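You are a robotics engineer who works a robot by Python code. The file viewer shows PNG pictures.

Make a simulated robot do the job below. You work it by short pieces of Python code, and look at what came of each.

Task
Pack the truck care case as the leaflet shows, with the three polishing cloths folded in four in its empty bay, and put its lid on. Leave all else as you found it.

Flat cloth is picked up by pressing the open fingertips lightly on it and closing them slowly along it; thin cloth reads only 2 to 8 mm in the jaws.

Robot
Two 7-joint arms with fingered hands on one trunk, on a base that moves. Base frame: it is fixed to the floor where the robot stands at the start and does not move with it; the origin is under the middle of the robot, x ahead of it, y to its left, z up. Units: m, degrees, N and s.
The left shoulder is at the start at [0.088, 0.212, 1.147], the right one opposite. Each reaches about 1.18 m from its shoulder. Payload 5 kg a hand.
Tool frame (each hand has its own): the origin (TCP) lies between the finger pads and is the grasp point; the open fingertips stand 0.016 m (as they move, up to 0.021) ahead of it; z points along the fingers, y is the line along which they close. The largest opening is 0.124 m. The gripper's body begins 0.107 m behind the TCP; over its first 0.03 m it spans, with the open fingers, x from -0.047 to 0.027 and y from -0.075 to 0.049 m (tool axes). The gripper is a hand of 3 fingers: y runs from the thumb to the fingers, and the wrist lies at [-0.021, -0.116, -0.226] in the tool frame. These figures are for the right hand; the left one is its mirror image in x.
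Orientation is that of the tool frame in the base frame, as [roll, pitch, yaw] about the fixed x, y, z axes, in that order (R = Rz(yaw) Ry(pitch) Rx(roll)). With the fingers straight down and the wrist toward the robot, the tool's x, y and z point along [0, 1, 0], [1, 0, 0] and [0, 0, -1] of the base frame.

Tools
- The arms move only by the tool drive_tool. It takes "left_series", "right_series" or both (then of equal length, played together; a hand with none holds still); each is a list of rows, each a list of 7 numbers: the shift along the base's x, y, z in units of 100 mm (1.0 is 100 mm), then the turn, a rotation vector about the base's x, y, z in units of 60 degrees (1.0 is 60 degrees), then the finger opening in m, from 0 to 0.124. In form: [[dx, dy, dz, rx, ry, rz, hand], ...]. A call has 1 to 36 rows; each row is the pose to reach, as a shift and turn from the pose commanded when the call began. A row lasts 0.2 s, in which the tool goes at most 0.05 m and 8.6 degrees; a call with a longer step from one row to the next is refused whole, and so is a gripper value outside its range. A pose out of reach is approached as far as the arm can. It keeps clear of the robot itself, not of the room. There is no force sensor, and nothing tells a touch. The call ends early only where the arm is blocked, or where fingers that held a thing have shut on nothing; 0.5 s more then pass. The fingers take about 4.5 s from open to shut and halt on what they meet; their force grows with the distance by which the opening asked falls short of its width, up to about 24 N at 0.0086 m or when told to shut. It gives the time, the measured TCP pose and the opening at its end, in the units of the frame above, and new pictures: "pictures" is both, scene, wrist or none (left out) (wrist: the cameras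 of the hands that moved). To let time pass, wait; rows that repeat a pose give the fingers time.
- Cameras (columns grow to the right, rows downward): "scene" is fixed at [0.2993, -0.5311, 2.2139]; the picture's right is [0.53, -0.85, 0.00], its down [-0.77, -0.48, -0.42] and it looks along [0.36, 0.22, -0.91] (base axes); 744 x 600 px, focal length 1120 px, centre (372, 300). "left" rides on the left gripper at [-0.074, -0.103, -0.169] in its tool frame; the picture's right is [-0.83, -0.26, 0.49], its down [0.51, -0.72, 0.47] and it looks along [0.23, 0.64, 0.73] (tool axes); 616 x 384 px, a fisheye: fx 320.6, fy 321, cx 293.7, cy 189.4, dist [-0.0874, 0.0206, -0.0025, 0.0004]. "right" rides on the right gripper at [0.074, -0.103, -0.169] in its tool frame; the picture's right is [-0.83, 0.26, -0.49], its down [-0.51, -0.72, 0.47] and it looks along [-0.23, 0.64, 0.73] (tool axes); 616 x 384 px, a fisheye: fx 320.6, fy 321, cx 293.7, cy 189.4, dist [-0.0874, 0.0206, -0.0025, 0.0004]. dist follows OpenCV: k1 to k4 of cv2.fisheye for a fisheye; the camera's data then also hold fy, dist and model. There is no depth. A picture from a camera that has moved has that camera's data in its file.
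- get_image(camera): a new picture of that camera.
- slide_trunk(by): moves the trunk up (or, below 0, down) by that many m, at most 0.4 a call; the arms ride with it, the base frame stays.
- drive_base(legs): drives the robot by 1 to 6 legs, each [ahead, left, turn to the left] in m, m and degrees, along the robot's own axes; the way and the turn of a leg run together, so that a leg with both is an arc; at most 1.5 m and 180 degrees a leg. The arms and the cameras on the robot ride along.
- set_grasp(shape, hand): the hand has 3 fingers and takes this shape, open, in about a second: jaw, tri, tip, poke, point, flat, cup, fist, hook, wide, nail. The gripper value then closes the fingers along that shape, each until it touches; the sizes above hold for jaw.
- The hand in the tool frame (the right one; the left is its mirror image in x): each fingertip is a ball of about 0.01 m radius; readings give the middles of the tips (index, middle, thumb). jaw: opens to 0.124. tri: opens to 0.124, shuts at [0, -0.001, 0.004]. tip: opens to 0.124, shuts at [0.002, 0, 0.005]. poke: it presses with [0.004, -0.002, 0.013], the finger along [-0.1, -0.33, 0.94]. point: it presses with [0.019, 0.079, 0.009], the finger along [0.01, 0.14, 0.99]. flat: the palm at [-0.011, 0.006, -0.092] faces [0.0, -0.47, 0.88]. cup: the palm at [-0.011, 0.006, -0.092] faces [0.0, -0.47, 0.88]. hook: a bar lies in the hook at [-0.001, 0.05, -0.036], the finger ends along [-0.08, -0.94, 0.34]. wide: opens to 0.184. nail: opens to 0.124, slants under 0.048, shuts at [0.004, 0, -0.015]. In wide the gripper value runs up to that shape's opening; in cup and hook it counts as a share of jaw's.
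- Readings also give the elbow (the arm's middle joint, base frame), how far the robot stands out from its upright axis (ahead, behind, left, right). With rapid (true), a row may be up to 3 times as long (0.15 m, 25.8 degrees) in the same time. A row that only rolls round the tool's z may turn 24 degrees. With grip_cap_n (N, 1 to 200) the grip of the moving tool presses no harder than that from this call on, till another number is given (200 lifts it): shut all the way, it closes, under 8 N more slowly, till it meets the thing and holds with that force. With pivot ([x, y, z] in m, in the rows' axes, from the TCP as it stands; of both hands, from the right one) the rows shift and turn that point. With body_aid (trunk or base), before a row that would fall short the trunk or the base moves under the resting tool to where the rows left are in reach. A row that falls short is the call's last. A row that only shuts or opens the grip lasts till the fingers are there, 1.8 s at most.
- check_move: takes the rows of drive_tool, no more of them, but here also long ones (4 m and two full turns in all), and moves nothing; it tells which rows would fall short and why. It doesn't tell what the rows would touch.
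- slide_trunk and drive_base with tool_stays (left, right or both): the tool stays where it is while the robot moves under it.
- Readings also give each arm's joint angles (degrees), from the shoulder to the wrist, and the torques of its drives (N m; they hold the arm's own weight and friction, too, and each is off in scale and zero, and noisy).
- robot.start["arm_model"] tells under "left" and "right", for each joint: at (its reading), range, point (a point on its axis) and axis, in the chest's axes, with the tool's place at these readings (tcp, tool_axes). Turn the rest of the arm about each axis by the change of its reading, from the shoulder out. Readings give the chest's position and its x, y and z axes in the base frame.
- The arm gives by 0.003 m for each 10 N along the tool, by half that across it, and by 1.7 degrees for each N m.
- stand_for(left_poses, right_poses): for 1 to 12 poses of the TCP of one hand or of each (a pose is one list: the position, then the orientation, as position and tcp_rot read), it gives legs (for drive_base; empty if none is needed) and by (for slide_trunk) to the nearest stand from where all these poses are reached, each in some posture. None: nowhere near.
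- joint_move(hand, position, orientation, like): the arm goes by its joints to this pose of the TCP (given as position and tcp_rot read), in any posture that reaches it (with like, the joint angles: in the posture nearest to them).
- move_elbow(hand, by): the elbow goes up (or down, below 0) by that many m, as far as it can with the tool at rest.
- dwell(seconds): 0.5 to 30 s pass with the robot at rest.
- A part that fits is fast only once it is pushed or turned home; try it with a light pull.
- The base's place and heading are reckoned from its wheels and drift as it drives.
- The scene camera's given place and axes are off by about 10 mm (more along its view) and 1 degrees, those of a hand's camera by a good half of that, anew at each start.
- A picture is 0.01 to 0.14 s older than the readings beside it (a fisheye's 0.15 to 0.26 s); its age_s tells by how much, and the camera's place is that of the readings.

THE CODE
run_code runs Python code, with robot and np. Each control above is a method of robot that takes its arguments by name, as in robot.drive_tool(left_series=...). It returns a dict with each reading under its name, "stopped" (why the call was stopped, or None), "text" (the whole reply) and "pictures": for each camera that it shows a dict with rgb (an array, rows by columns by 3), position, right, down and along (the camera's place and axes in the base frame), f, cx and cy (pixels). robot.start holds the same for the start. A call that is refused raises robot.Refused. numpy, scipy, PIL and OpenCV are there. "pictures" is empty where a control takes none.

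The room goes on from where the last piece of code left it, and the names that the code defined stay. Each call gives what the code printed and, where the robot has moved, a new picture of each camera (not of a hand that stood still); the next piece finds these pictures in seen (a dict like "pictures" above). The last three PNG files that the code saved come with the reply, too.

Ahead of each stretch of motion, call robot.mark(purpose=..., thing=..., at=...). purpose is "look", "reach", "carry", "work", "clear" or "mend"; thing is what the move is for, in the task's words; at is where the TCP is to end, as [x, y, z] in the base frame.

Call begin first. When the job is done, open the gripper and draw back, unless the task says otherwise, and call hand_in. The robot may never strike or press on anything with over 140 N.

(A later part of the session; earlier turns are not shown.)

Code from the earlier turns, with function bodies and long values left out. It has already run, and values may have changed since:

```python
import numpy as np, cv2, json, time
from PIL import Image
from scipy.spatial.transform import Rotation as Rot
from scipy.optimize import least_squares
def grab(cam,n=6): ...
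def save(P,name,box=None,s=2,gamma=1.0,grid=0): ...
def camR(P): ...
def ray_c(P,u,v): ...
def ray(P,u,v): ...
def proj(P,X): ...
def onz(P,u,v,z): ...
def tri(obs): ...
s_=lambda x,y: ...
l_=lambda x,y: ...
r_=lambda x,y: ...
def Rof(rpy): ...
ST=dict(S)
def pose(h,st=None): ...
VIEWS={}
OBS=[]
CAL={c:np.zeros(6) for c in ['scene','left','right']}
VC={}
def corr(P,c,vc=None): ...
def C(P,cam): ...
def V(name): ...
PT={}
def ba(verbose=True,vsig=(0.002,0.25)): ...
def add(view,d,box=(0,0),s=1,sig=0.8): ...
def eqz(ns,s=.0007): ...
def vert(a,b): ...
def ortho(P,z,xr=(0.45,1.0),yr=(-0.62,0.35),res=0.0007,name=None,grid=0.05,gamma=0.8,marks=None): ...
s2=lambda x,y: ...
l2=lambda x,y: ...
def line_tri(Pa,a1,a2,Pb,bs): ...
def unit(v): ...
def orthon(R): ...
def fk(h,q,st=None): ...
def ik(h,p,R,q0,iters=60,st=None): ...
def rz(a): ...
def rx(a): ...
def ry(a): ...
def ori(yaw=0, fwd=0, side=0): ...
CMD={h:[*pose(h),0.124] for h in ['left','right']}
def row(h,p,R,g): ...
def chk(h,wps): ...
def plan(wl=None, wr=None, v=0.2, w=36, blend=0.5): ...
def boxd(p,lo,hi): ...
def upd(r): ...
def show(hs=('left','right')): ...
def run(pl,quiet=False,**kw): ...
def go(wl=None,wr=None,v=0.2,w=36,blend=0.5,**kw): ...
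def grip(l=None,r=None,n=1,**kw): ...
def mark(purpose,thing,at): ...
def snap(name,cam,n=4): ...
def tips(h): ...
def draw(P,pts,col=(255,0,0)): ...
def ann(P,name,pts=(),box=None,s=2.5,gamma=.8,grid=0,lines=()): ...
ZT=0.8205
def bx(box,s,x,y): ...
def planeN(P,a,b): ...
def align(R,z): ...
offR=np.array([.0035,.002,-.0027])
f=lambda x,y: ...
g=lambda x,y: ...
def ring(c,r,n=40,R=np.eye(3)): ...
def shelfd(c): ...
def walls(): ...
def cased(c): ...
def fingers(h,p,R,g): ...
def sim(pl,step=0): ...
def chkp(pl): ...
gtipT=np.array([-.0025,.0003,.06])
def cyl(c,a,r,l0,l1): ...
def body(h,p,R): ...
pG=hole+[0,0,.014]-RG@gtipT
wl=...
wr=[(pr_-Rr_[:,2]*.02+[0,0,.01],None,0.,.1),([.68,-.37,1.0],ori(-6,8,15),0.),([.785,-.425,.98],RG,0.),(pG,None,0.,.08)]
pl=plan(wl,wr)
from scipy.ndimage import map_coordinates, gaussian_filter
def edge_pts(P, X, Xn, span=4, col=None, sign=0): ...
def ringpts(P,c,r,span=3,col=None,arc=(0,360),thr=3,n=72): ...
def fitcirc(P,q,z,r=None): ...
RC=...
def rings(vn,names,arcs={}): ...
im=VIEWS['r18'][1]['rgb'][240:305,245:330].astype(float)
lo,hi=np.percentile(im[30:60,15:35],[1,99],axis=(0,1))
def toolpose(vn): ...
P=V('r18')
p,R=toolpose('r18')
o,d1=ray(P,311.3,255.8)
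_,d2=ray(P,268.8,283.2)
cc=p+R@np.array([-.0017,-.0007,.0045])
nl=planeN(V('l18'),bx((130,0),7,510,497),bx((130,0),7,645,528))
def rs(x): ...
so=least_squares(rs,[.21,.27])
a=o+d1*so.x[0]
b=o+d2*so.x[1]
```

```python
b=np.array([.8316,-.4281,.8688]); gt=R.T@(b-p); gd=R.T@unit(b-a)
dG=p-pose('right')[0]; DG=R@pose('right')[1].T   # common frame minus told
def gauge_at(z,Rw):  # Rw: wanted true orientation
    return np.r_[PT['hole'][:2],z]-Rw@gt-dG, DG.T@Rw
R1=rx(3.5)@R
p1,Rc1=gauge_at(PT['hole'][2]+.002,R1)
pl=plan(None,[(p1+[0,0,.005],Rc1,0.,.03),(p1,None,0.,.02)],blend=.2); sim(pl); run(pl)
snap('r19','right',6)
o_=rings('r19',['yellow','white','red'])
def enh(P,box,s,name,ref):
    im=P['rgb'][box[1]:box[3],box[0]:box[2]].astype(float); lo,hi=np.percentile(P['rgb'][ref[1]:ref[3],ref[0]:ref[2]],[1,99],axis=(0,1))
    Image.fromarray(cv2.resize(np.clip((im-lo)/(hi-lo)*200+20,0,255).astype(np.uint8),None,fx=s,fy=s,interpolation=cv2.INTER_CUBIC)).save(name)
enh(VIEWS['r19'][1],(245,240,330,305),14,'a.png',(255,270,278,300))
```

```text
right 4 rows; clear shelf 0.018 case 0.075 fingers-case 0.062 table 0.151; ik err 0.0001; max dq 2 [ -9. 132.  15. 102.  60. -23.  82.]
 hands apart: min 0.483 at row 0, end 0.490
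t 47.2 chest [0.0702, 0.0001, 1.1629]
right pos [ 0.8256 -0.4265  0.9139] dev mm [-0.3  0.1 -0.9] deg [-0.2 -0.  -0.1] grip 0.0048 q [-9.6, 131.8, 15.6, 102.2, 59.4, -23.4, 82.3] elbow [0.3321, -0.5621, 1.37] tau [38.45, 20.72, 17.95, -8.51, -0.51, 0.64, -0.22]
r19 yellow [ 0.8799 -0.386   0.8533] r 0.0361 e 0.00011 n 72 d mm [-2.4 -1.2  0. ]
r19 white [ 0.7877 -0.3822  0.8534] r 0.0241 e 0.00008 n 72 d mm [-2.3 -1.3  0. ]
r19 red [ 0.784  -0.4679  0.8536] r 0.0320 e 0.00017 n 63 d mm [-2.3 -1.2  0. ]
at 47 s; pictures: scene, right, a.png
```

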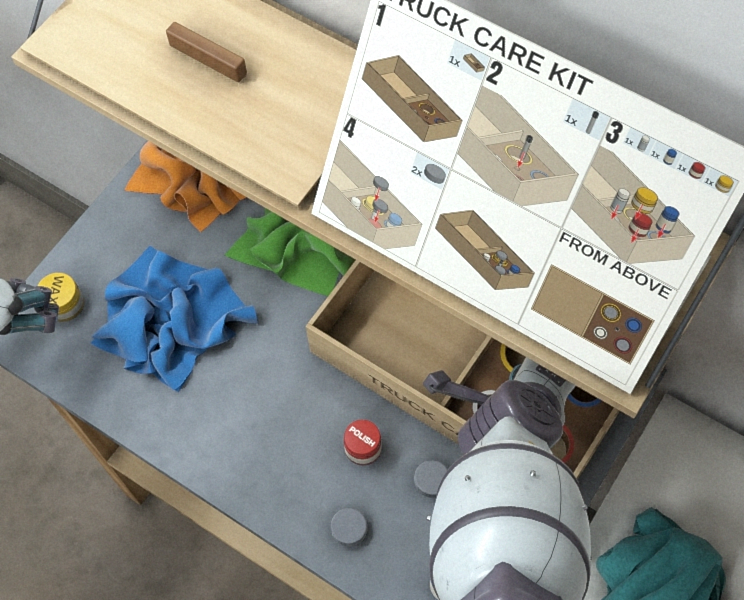

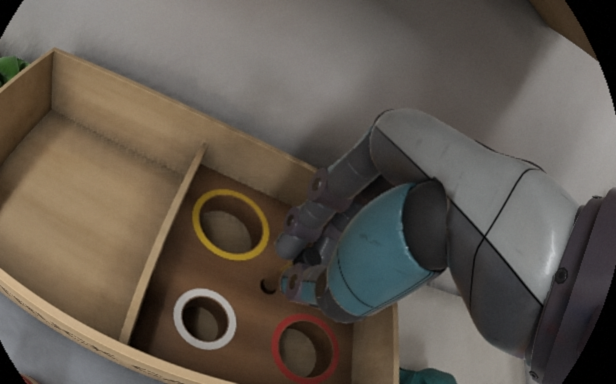

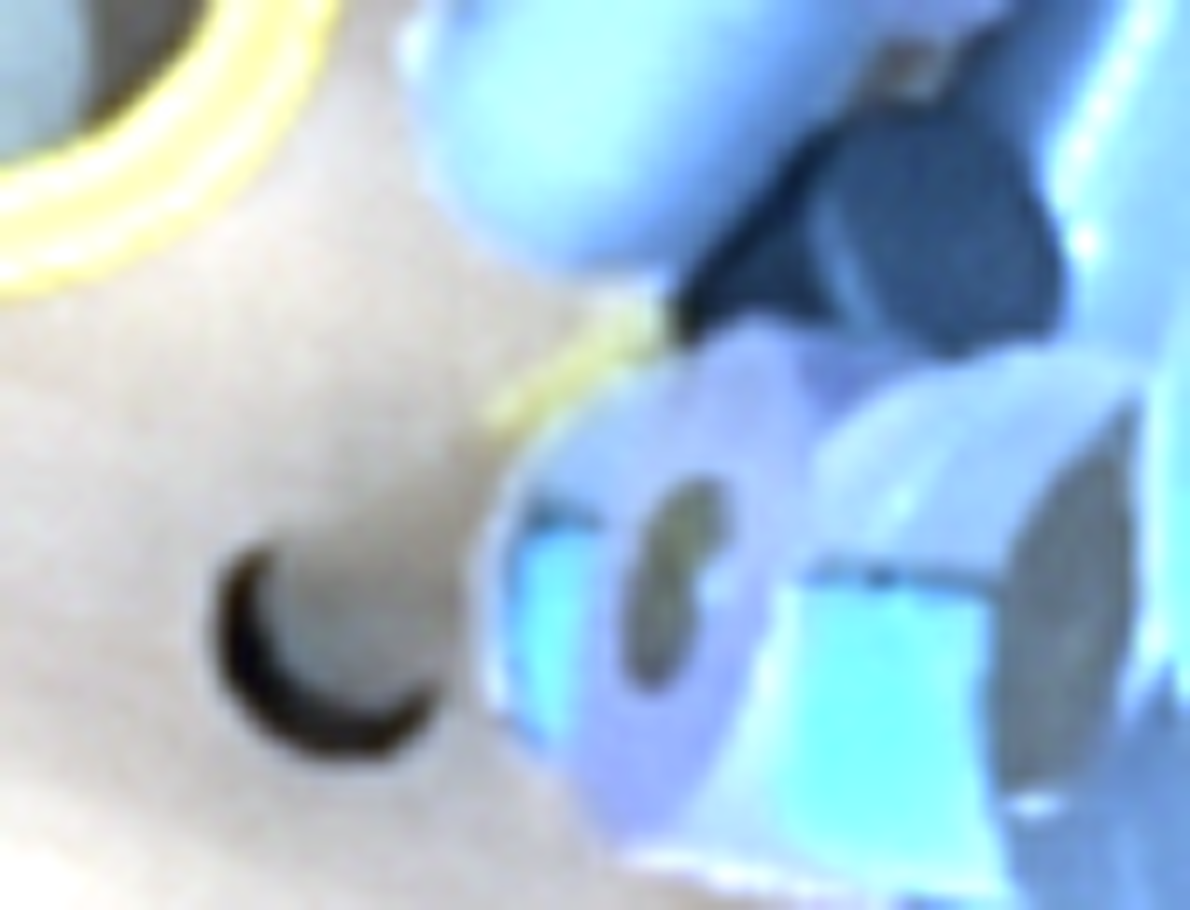

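```python
P=V('r19'); p,R=toolpose('r19'); tipw=p+R@gt
hl=PT['hole']+np.mean([o_[k]-PT[k] for k in o_],0); print('tip',tipw,'hole in this view',hl, proj(P,tipw),proj(P,hl),(245+342/14-.5,240+612/14-.5))
R2=ry(3)@R
def at(z,Rw): return (np.r_[hl[:2],z]-Rw@gt,Rw,0.)
pl=plan(None,[at(hl[2]+.001,R)+(.015,),at(hl[2]-.008,ry(1)@R)+(.02,),at(hl[2]-.02,R2)+(.025,)],blend=.2); sim(pl); run(pl)
snap('r20','right',6); print(ST['right_fingertips'])
enh(VIEWS['r20'][1],(245,230,330,305),14,'a.png',(255,270,278,300))
save(grab('left'),'b.png',box=(130,0,290,120),s=7,gamma=.7)
```

```text
tip [ 0.8334 -0.4277  0.855 ] hole in this view [ 0.8318 -0.4278  0.8532] [268.8613 283.2564] [267.8028 285.6674] (268.92857142857144, 283.2142857142857)
right 7 rows; clear shelf 0.021 case 0.059 fingers-case 0.055 table 0.128; ik err 0.0002; max dq 2 [-12. 135.  14. 100.  65. -21.  80.]
 hands apart: min 0.488 at row 1, end 0.489
t 49.0 chest [0.0704, -0.0002, 1.163]
right pos [ 0.8271 -0.4267  0.892 ] dev mm [-0.1 -0.1 -0.4] deg [0.2 0.1 0.1] grip 0.0045 q [-12.0, 133.8, 15.3, 99.9, 65.8, -22.1, 77.7] elbow [0.3499, -0.5508, 1.3671] tau [39.76, 19.86, 16.73, -8.7, -0.48, 0.84, -0.23]
[[0.0132, 0.007, 0.0052], [-0.0129, 0.0135, 0.0054], [0.0001, -0.0148, 0.003]]
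at 49 s; pictures: scene, right, a.png, b.png
```

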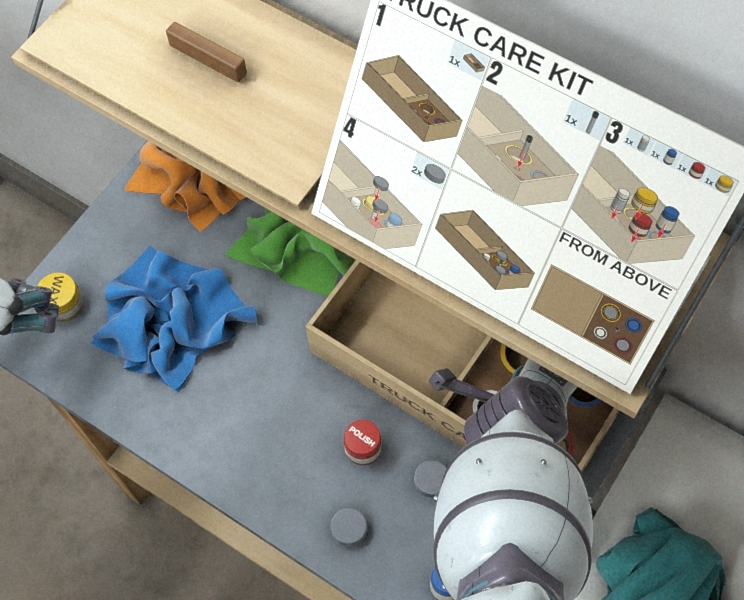

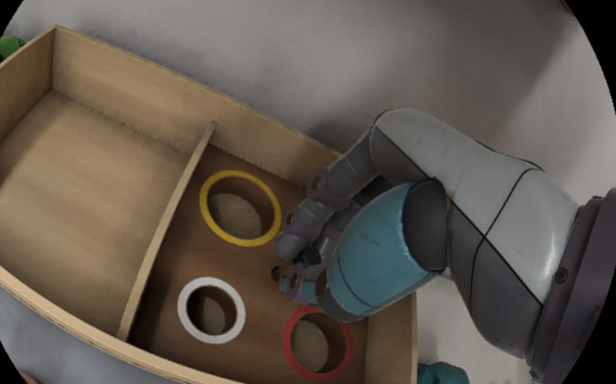

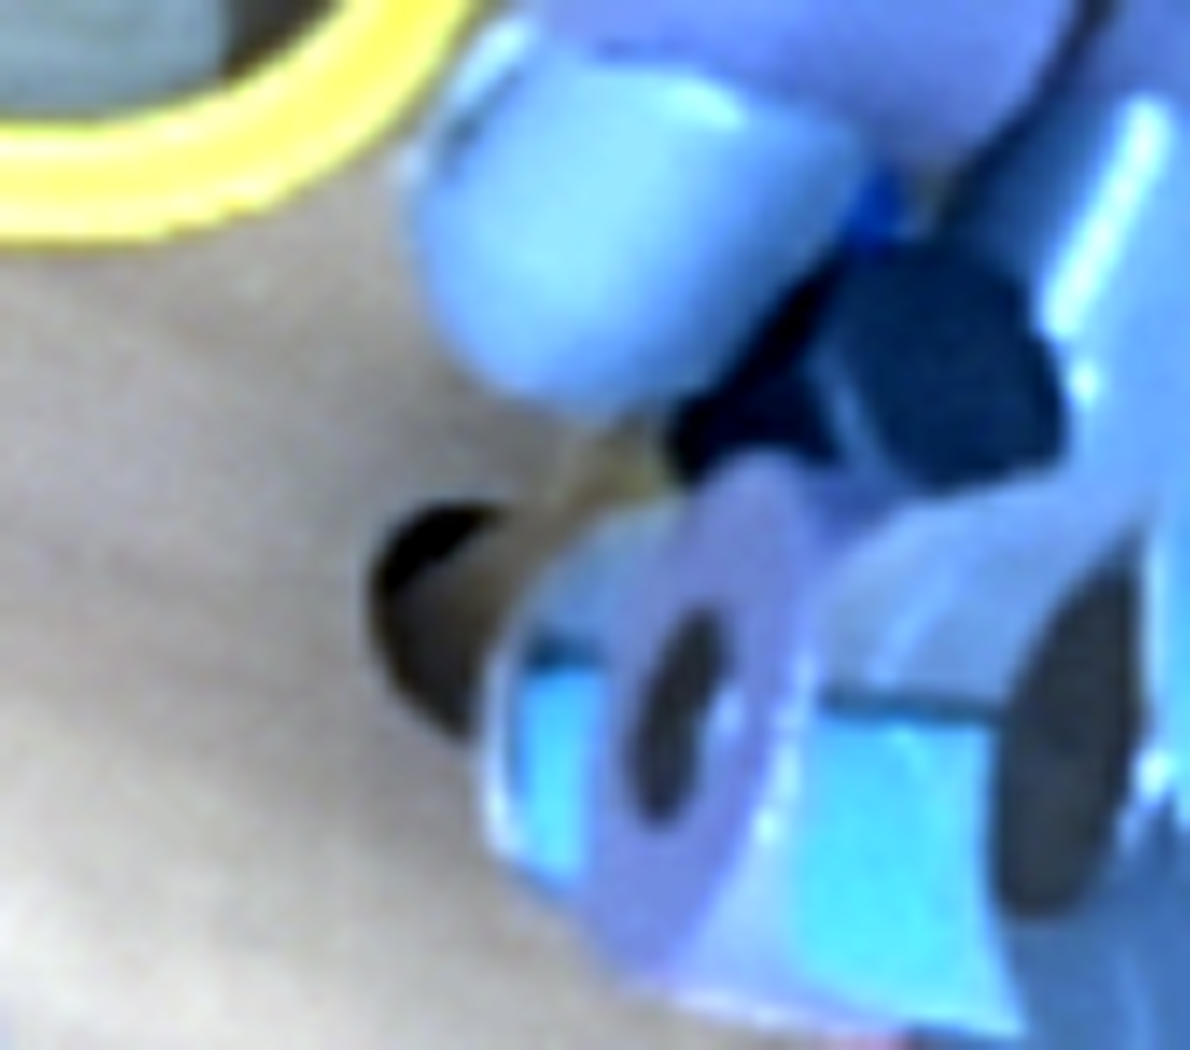

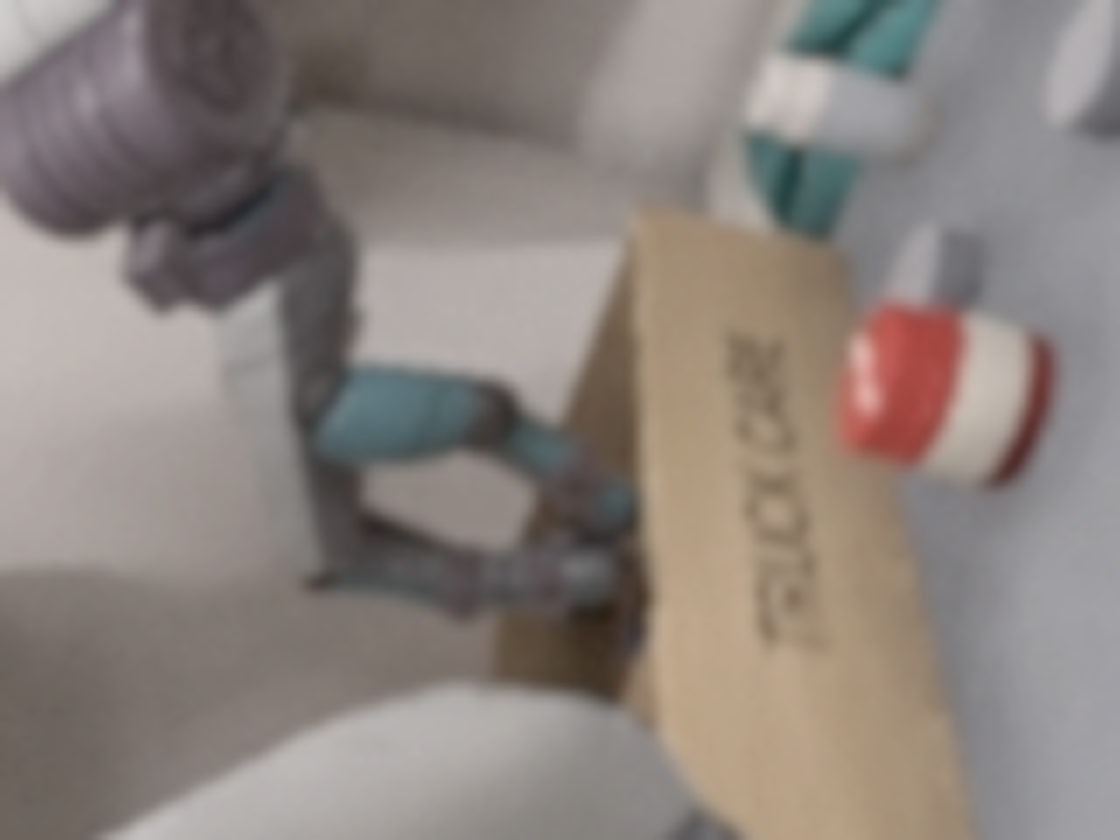

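```python
pr_,Rr_=CMD['right'][:2]
run({'right':[(pr_-[0,0,.002],Rr_,0.),(pr_-[0,0,.004],Rr_,0.)]},quiet=True)
mark('clear','tyre gauge',[.79,-.43,.96])
grip(r=.028)
snap('r21','right'); enh(VIEWS['r21'][1],(245,210,345,305),10,'a.png',(255,250,320,300))
r=robot.get_image(camera='left'); 
snap('l21','left',6); snap('s21','scene',6)
save(V('l21'),'b.png',box=(310,230,420,330),s=10,grid=10,gamma=.8)
save(V('s0'),'c.png',box=(25,260,95,330),s=12,grid=10,gamma=.8)
```

```text
t 51.2 chest [0.0703, 0.0, 1.1629]
right pos [ 0.8272 -0.4263  0.8877] dev mm [ 0.   0.3 -0.7] deg [0.1 0.1 0.1] grip 0.0272 q [-12.6, 133.5, 15.7, 99.9, 64.8, -22.3, 78.4] elbow [0.351, -0.5519, 1.3629] tau [39.66, 19.8, 16.93, -8.9, -0.42, 0.76, -0.28]
at 51 s; pictures: scene, right, a.png, b.png, c.png
```

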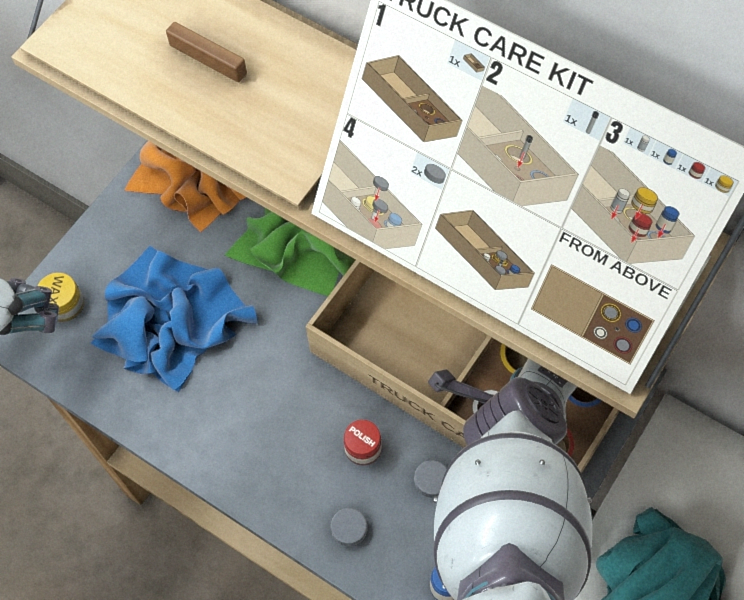

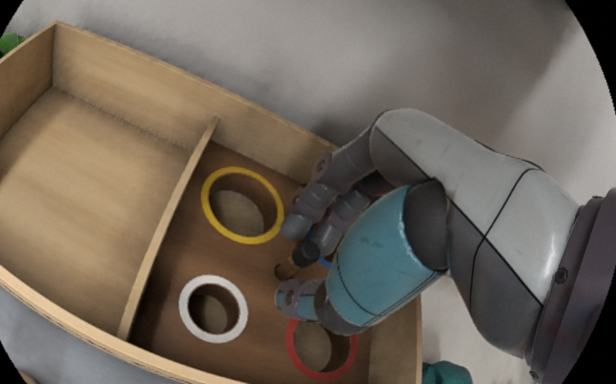

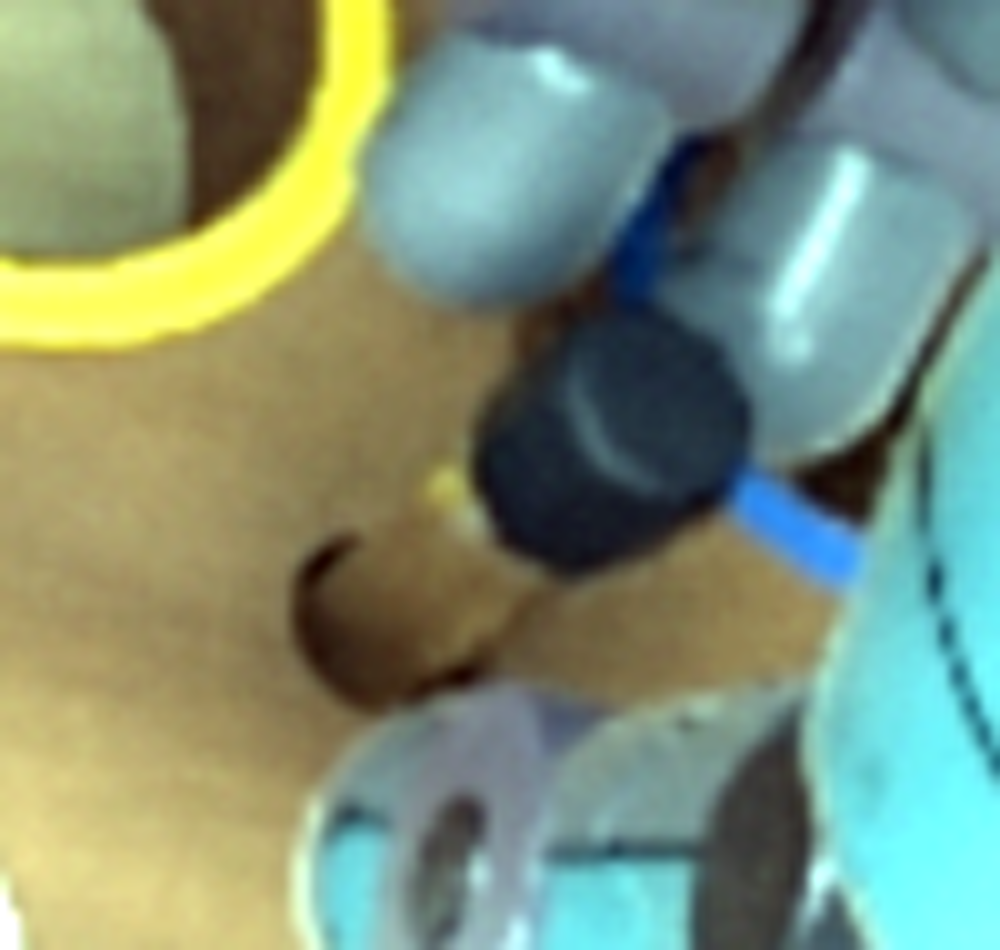

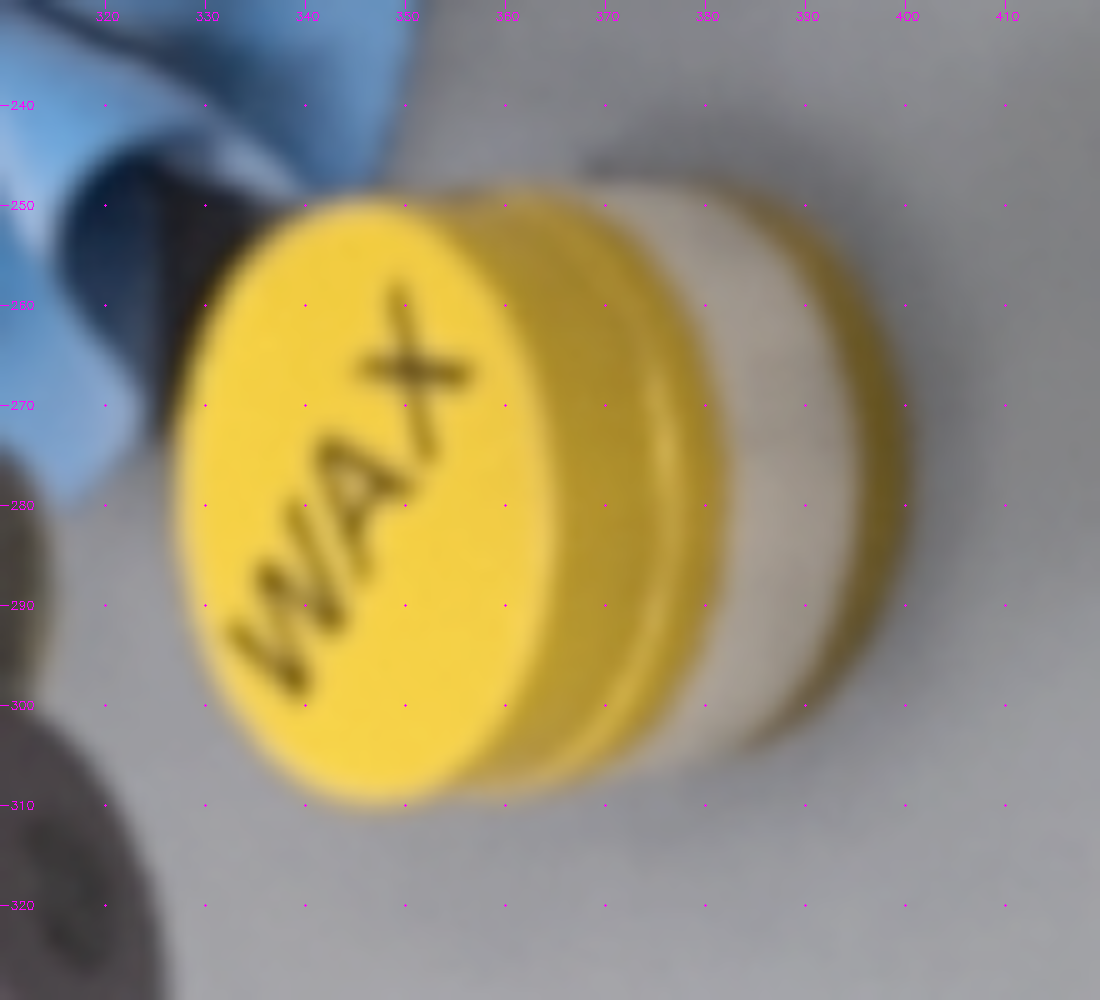

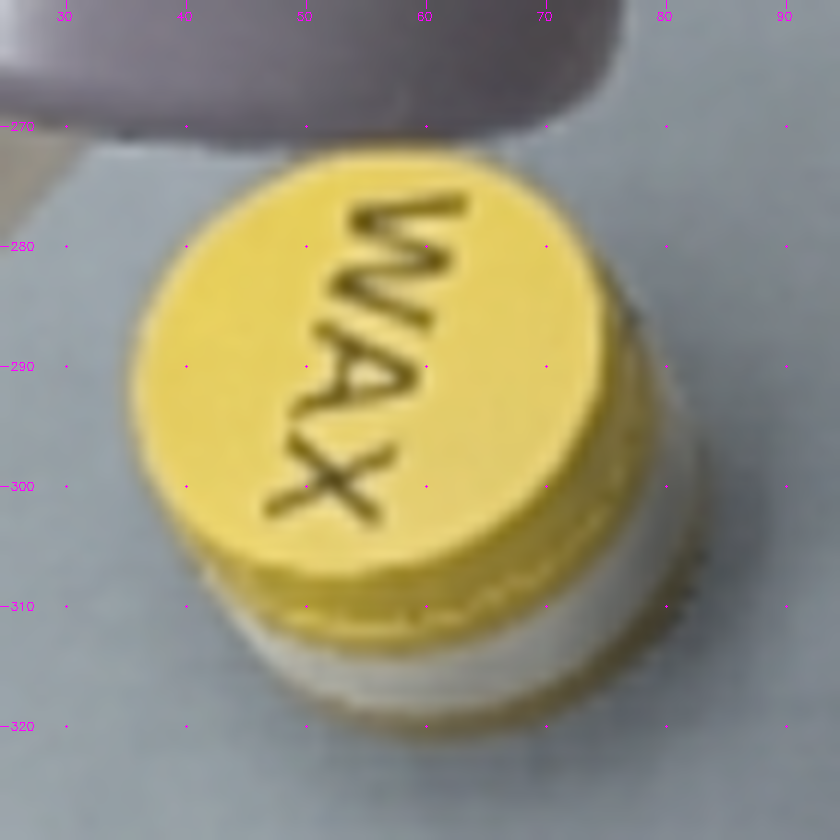

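```python
def jarmodel(P,c,a,J,n=60):
    # c: top centre, a: up axis; returns model points, their inward neighbours and a part label
    a=unit(a); v=P['position']-c; e1=unit(v-a*(v@a)); e2=np.cross(a,e1); out=[]
    t=np.linspace(0,2*np.pi,n,endpoint=False); d=np.cos(t)[:,None]*e1+np.sin(t)[:,None]*e2
    out.append((c+J['rt']*d,c+(J['rt']-.002)*d))
    cb=c-a*J['H']; t=np.linspace(-1.25,1.25,n//2); d=np.cos(t)[:,None]*e1+np.sin(t)[:,None]*e2
    out.append((cb+J['rb']*d,cb+(J['rb']-.002)*d))
    dist=np.linalg.norm(v-a*(v@a)); th=np.arccos(min(.99,J['rb']/dist))
    for sg in (-1,1):
        d=np.cos(th)*e1+sg*np.sin(th)*e2; hs=np.linspace(.004,J['H']-J.get('cap',.016)-.002,10)[:,None]
        out.append((cb+a*hs+J['rb']*d,cb+a*hs+(J['rb']-.002)*d))
    return out
def jarlines(P,c,a,J): return [m[0] for m in jarmodel(P,c,a,J)]
def fitjar(Ps,c,a,J,free='c',spans=(4,2.5,1.8),thr=1.5,mask=None,prior=None):
    c=np.array(c,float); a=unit(a); J=dict(J)
    for sp in spans:
        data=[]
        for ip,P in enumerate(Ps):
            for k,(X,Xn) in enumerate(jarmodel(P,c,a,J)):
                q,m=edge_pts(P,X,Xn,sp); u=proj(P,X); t=np.gradient(u,axis=0); t/=np.linalg.norm(t,axis=1)[:,None]
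                ok=m>thr
                if mask is not None: ok&=mask(ip,u,k)
                data.append((ip,k,q,np.stack([-t[:,1],t[:,0]],1),ok))
        u1=unit(np.cross(a,[0,1,0.1])); u2=np.cross(a,u1)
        def un(x):
            JJ=dict(J); JJ['rt']+=x[5];JJ['rb']+=x[6];JJ['H']+=x[7]
            return c+x[:3],unit(a+u1*x[3]+u2*x[4]),JJ
        w=np.array([1e-2]*3+[1 if 'a' in free else 1e4]*2+[10 if 'd' in free else 1e6]*3)
        def rs(x):
            cc,aa,JJ=un(x); M=[jarmodel(P,cc,aa,JJ) for P in Ps]
            r=[((proj(Ps[ip],M[ip][k][0])-q)*nn).sum(1)[ok] for ip,k,q,nn,ok in data]+[x*w]
            if prior: r.append(prior(cc,aa,JJ))
            return np.concatenate(r)
        so=least_squares(rs,np.zeros(8),loss='cauchy',f_scale=.4,x_scale=[.001]*3+[.02]*2+[.001]*3)
        c,a,J=un(so.x)
    return c,a,J,np.median(np.abs(so.fun))
UP=np.array([0,0,1.])
JAR={'wax':dict(rt=.027,rb=.028,H=.046),'polish':dict(rt=.0225,rb=.0238,H=.046),'glass':dict(rt=.0195,rb=.0205,H=.062),'trim':dict(rt=.015,rb=.016,H=.062),'pad':dict(rt=.022,rb=.022,H=.014,cap=.0)}
PT['wax']=tri([(V('l21'),346.3,279.5),(V('s0'),55.2,289.5)])[0]; print(PT['wax'])
c,a,J,e=fitjar([V('l21')],PT['wax'],UP,JAR['wax'],'cd',prior=lambda c,a,J:np.r_[(c[2]-J['H']-ZT)/.0002]); print('wax l',c,J,e); cw=c;Jw=J
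ann(V('l21'),'a.png',box=(310,230,420,330),s=8,lines=jarlines(V('l21'),c,a,J))
c,a,J,e=fitjar([V('s0')],PT['wax'],UP,J,'cd',prior=lambda c,a,J:np.r_[(c[2]-J['H']-ZT)/.0002]); print('wax s',c,J,e)
L=[];L2=[]
for k,vs in [('polish',['s0','l12','l10','r0']),('glass',['s0','r0']),('trim',['s0','r0']),('pad2',['s0','l12','r0']),('pad1',['s0','r0','l12'])]:
    c,a,J,e=fitjar([V(v) for v in vs],PT[k],UP,JAR[k.rstrip('12')],'cd',spans=(2.5,2,1.5),prior=lambda c,a,J:np.r_[(c[2]-J['H']-ZT)/.0002]); print(k,c,J,e); L+=jarlines(V('r0'),c,a,J); L2+=jarlines(V('s0'),c,a,J)
    JAR[k]=J; JAR[k]['c']=c
ann(V('r0'),'b.png',box=(80,10,300,190),s=6,lines=L); ann(V('s0'),'c.png',box=(320,410,540,600),s=6,lines=L2)
```

```text
[0.6276 0.2054 0.8642]
wax l [0.6295 0.2045 0.8638] {'rt': np.float64(0.02739534605672459), 'rb': np.float64(0.02784247998584552), 'H': np.float64(0.04331259993842566)} 0.19807618235172636
wax s [0.63   0.2106 0.856 ] {'rt': np.float64(0.02689256055565052), 'rb': np.float64(0.02819367222454472), 'H': np.float64(0.03549073734625168)} 0.10138960600831566
polish [ 0.6668 -0.2605  0.867 ] {'rt': np.float64(0.0227518082349177), 'rb': np.float64(0.023334714309182162), 'H': np.float64(0.04584611429767257)} 0.35636077441430786
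glass [ 0.5676 -0.4437  0.8822] {'rt': np.float64(0.01886947587907392), 'rb': np.float64(0.01967293913824997), 'H': np.float64(0.061689616848207104)} 0.24735352937279592
trim [ 0.6584 -0.4815  0.8837] {'rt': np.float64(0.014912807716266026), 'rb': np.float64(0.015459154787792724), 'H': np.float64(0.06319325007806749)} 0.2879504165782848
pad2 [ 0.5667 -0.3018  0.8364] {'rt': np.float64(0.022459790310788843), 'rb': np.float64(0.02255515701192076), 'H': np.float64(0.01601409375245838), 'cap': 0.0} 0.3255796960728045
pad1 [ 0.6751 -0.3598  0.8366] {'rt': np.float64(0.022564407594287787), 'rb': np.float64(0.02248445105907138), 'H': np.float64(0.01613649852150799), 'cap': 0.0} 0.30989709763381607
at 51 s; pictures: a.png, b.png, c.png
```

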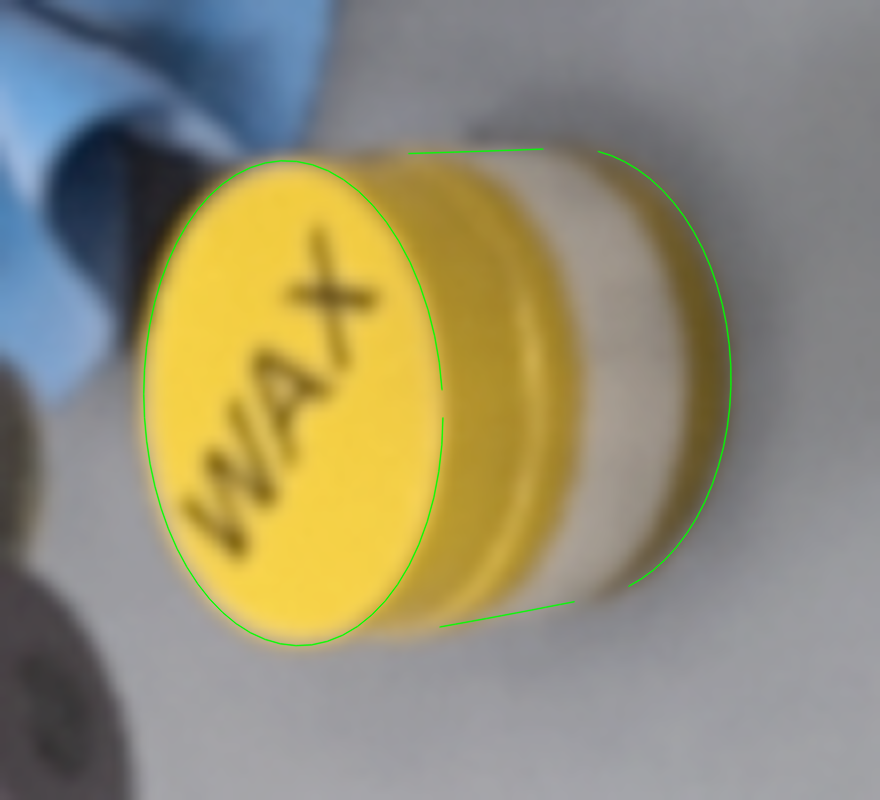

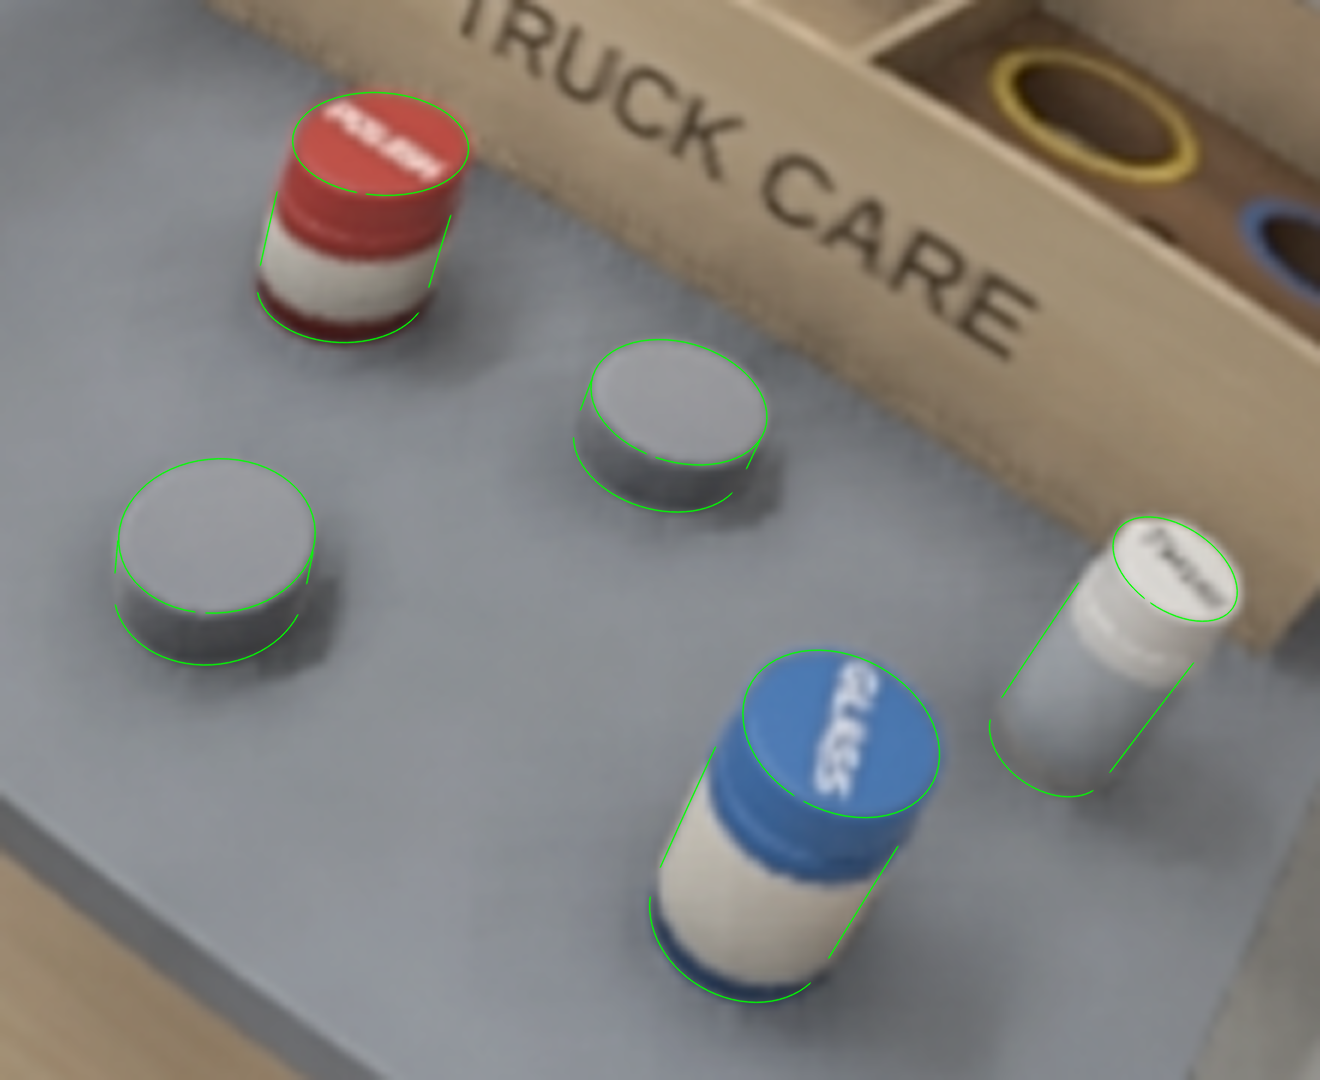

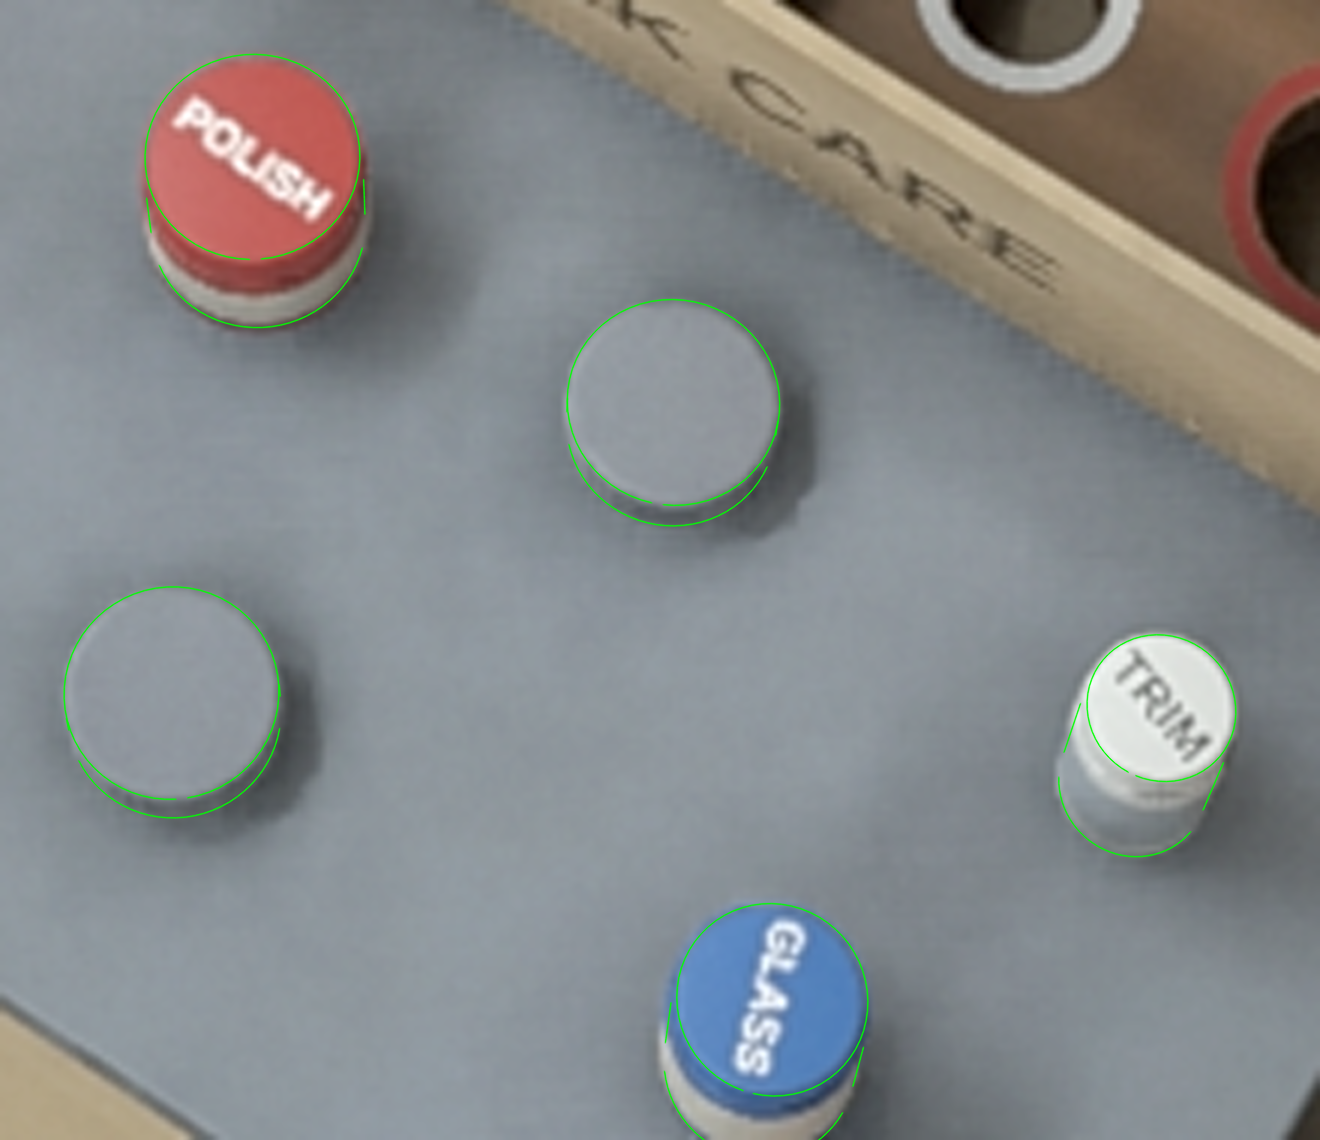

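```python
JAR['wax']=dict(rt=.0273,rb=.028,H=.0437,c=cw)
def grasp_rel(J,R,drop):
    # TCP relative to the jar's top centre; drop: mean depth of the two fingers under the top
    y=np.sqrt((J['rt']+.0095)**2-.0123**2); yc=((J['rt']+.0105)-y)/2; yh=(y+J['rt']+.0105)/2
    fm=R@np.array([0,yh,.0047]); ax_=R@np.array([0,yc,.0044])
    return np.array([-ax_[0],-ax_[1],-drop-fm[2]])
def test(h,J,hk,R,drop):
    rel=grasp_rel(J,R,drop); s=''
    for zb in (.868,.856,.84):
        p=np.r_[PT[hk][:2],zb+J['H']]+rel; c,r=body(h,p,R); cf,rf=fingers(h,p,R,2*J['rt']+(.008 if zb==.84 else 0))
        dg=(np.hypot(np.linalg.norm(np.r_[c,cf][:,:2]-PT['hole'][:2],axis=1)-.008,np.maximum(0,np.r_[c,cf][:,2]-.895))-np.r_[r,rf]).min()
        s+=' | shelf %.3f wall %.3f gauge %.3f'%((shelfd(c)-r).min(),(cased(cf)-rf).min(),dg)
    print(h,hk,s,'low tip %.3f'%(cf[:,2]-rf).min())
for a in [(-52,5,28),(-52,5,33),(-45,6,28),(-40,6,28)]: print(a,end=' '); test('left',JAR['wax'],'yellow',ori(*a),.012)
for a in [(-25,10,20),(-25,12,15),(-45,8,22),(-15,15,10),(-35,10,22)]: print(a,end=' '); test('right',JAR['glass'],'blue',ori(*a),.012)
for a in [(0,0,0),(-30,0,0),(-45,4,6),(45,4,-6)]: print(a,end=' '); test('right',JAR['trim'],'white',ori(*a),.009)
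for a in [(0,0,0),(-45,0,0),(-45,3,6),(-35,0,0)]: print(a,end=' '); test('right',JAR['polish'],'red',ori(*a),.008)
```

```text
(-52, 5, 28) left yellow  | shelf 0.010 wall 0.008 gauge 0.041 | shelf 0.021 wall 0.005 gauge 0.038 | shelf 0.037 wall 0.001 gauge 0.028 low tip 0.855
(-52, 5, 33) left yellow  | shelf 0.023 wall 0.008 gauge 0.040 | shelf 0.034 wall 0.005 gauge 0.036 | shelf 0.049 wall 0.001 gauge 0.023 low tip 0.855
(-45, 6, 28) left yellow  | shelf 0.015 wall 0.006 gauge 0.046 | shelf 0.026 wall 0.006 gauge 0.043 | shelf 0.042 wall 0.002 gauge 0.029 low tip 0.854
(-40, 6, 28) left yellow  | shelf 0.016 wall 0.004 gauge 0.043 | shelf 0.027 wall 0.004 gauge 0.040 | shelf 0.042 wall -0.000 gauge 0.030 low tip 0.854
(-25, 10, 20) right blue  | shelf 0.021 wall 0.016 gauge 0.022 | shelf 0.031 wall 0.011 gauge 0.019 | shelf 0.045 wall 0.003 gauge 0.014 low tip 0.869
(-25, 12, 15) right blue  | shelf 0.020 wall 0.016 gauge 0.021 | shelf 0.030 wall 0.011 gauge 0.019 | shelf 0.044 wall 0.005 gauge 0.012 low tip 0.867
(-45, 8, 22) right blue  | shelf 0.019 wall 0.011 gauge 0.019 | shelf 0.029 wall 0.006 gauge 0.015 | shelf 0.043 wall -0.005 gauge 0.004 low tip 0.872
(-15, 15, 10) right blue  | shelf 0.024 wall 0.016 gauge 0.024 | shelf 0.035 wall 0.011 gauge 0.023 | shelf 0.049 wall 0.006 gauge 0.016 low tip 0.864
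(-35, 10, 22) right blue  | shelf 0.027 wall 0.013 gauge 0.019 | shelf 0.037 wall 0.008 gauge 0.016 | shelf 0.051 wall -0.001 gauge 0.008 low tip 0.869
(0, 0, 0) right white  | shelf 0.018 wall 0.018 gauge 0.032 | shelf 0.020 wall 0.012 gauge 0.026 | shelf 0.026 wall 0.006 gauge 0.020 low tip 0.884
(-30, 0, 0) right white  | shelf 0.014 wall 0.020 gauge 0.032 | shelf 0.017 wall 0.015 gauge 0.025 | shelf 0.023 wall 0.009 gauge 0.015 low tip 0.884
(-45, 4, 6) right white  | shelf 0.031 wall 0.022 gauge 0.034 | shelf 0.035 wall 0.019 gauge 0.028 | shelf 0.042 wall 0.008 gauge 0.019 low tip 0.881
(45, 4, -6) right white  | shelf -0.003 wall 0.023 gauge 0.046 | shelf 0.003 wall 0.020 gauge 0.041 | shelf 0.013 wall 0.010 gauge 0.041 low tip 0.881
(0, 0, 0) right red  | shelf 0.023 wall 0.004 gauge 0.017 | shelf 0.028 wall 0.003 gauge 0.015 | shelf 0.036 wall -0.008 gauge 0.008 low tip 0.868
(-45, 0, 0) right red  | shelf 0.007 wall 0.007 gauge 0.040 | shelf 0.013 wall 0.002 gauge 0.038 | shelf 0.023 wall -0.003 gauge 0.040 low tip 0.868
(-45, 3, 6) right red  | shelf 0.034 wall 0.007 gauge 0.040 | shelf 0.040 wall 0.001 gauge 0.038 | shelf 0.049 wall -0.004 gauge 0.040 low tip 0.864
(-35, 0, 0) right red  | shelf 0.016 wall 0.009 gauge 0.034 | shelf 0.021 wall 0.006 gauge 0.033 | shelf 0.030 wall -0.001 gauge 0.034 low tip 0.868
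at 51 s; pictures: none, as the robot has not moved
```

```python
RWp=ori(-85,6,30); pW=cw+grasp_rel(JAR['wax'],RWp,.012)
RGp=ori(0,11,17); pGl=JAR['glass']['c']-np.array([.001,.0015,-.001])+grasp_rel(JAR['glass'],RGp,.012)
mark('reach','wax jar',pW)
r=robot.set_grasp(shape='tri',hand='left'); upd(r); CMD['left'][2]=.124
pr_,Rr_=CMD['right'][:2]
wl=[(CMD['left'][0]+[.003,0,0],None,.105),(pW+[-.03,0,.06],RWp,.08),(pW+[-.008,0,.03],None,.072,.1),(pW,None,.07,.06)]
wr=[(pr_+[-.004,0,.035],ry(-4)@Rr_,.03,.08),([.76,-.43,.965],ori(-8,11,8),.045),(pGl+[.02,0,.075],RGp,.055),(pGl+[-.008,-.008,.04],None,.055,.1)]
pl=plan(wl,wr); sim(pl,4); chkp(pl)
run(pl)
snap('l22','left'); snap('r22','right'); print(tips('left'))
c,a,J,e=fitjar([V('r22')],JAR['glass']['c'],UP,JAR['glass'],'c',prior=lambda c,a,J:np.r_[(c[2]-J['H']-ZT)/.001]); print(c,e); cgl=c
ann(V('r22'),'b.png',list(tips('right')),box=(180,170,400,370),s=5,lines=jarlines(V('r22'),c,a,J))
ann(V('l22'),'a.png',list(tips('left')),box=(200,150,420,350),s=5,lines=jarlines(V('l22'),cw,UP,JAR['wax']))
```

```text
left 0 [0.589 0.198 0.932] [ 141.   77. -114.  139.   69.  -36.  -25.] elbow [0.22 0.67 1.18] wrist [0.464 0.303 1.126] shelf 0.236 case 0.347 fing 0.284
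left 4 [0.596 0.204 0.917] [ 140.   78. -115.  136.   79.  -31.  -33.] elbow [0.22 0.67 1.18] wrist [0.484 0.325 1.111] shelf 0.229 case 0.347 fing 0.302
left 8 [0.614 0.206 0.889] [ 138.   76. -117.  132.   83.  -27.  -38.] elbow [0.23 0.67 1.17] wrist [0.508 0.334 1.082] shelf 0.218 case 0.337 fing 0.298
left 12 [0.627 0.206 0.854] [ 134.   74. -118.  129.   80.  -23.  -37.] elbow [0.25 0.66 1.17] wrist [0.521 0.334 1.047] shelf 0.219 case 0.327 fing 0.294
left 13 [0.627 0.206 0.852] [ 134.   74. -118.  129.   79.  -23.  -37.] elbow [0.25 0.66 1.17] wrist [0.521 0.334 1.045] shelf 0.220 case 0.326 fing 0.294
left 14 rows; clear shelf 0.217 case 0.326 fingers-case 0.284 table 0.078; ik err 0.0002; max dq 6 [ 134.   74. -118.  129.   79.  -23.  -37.]
right 0 [ 0.827 -0.427  0.892] [-12. 133.  16. 100.  64. -23.  79.] elbow [ 0.35 -0.55  1.36] wrist [ 0.689 -0.44   1.105] shelf 0.024 case 0.058 fing 0.044
right 4 [ 0.775 -0.429  0.952] [  1. 123.  13. 111.  57. -26.  80.] elbow [ 0.26 -0.61  1.36] wrist [ 0.616 -0.456  1.149] shelf 0.063 case 0.103 fing 0.027
right 8 [ 0.625 -0.443  0.95 ] [ 38. 116. -25. 125.  63. -14.  65.] elbow [ 0.1  -0.65  1.35] wrist [ 0.469 -0.516  1.137] shelf 0.143 case 0.135 fing 0.073
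right 12 [ 0.558 -0.454  0.913] [ 51. 117. -45. 129.  58.  -7.  63.] elbow [ 0.05 -0.65  1.34] wrist [ 0.404 -0.54   1.096] shelf 0.217 case 0.162 fing 0.122
right 13 [ 0.556 -0.454  0.91 ] [ 52. 116. -46. 129.  57.  -7.  63.] elbow [ 0.05 -0.65  1.34] wrist [ 0.402 -0.541  1.094] shelf 0.220 case 0.162 fing 0.124
right 14 rows; clear shelf 0.023 case 0.058 fingers-case 0.027 table 0.127; ik err 0.0002; max dq 12 [ 52. 116. -46. 129.  57.  -7.  63.]
 hands apart: min 0.460 at row 0, end 0.574
every row is in reach
left 
t 55.4 chest [0.0704, -0.0002, 1.1628]
left pos [0.6269 0.2063 0.8518] dev mm [-0.3  0.  -0.3] deg [0.1 0.  0.1] grip 0.0707 q [134.3, 73.9, -118.4, 128.9, 78.9, -23.3, -36.6] elbow [0.2501, 0.663, 1.168] tau [23.06, -5.88, 21.36, 1.9, 0.02, 1.36, -0.21]
right pos [ 0.5564 -0.4544  0.9093] dev mm [ 0.5  0.1 -1.1] deg [ 0.1 -0.1  0. ] grip 0.0539 q [50.1, 116.8, -44.9, 129.4, 51.1, -6.0, 69.9] elbow [0.0541, -0.65, 1.3441] tau [12.36, 35.06, 17.85, -3.48, -0.04, 1.54, -0.19]
[[0.6227 0.16   0.8468]
 [0.6443 0.163  0.8583]
 [0.6249 0.2531 0.843 ]]
[ 0.5659 -0.4472  0.8825] 0.23593513718256315
at 55 s; pictures: scene, right, left, b.png, a.png
```

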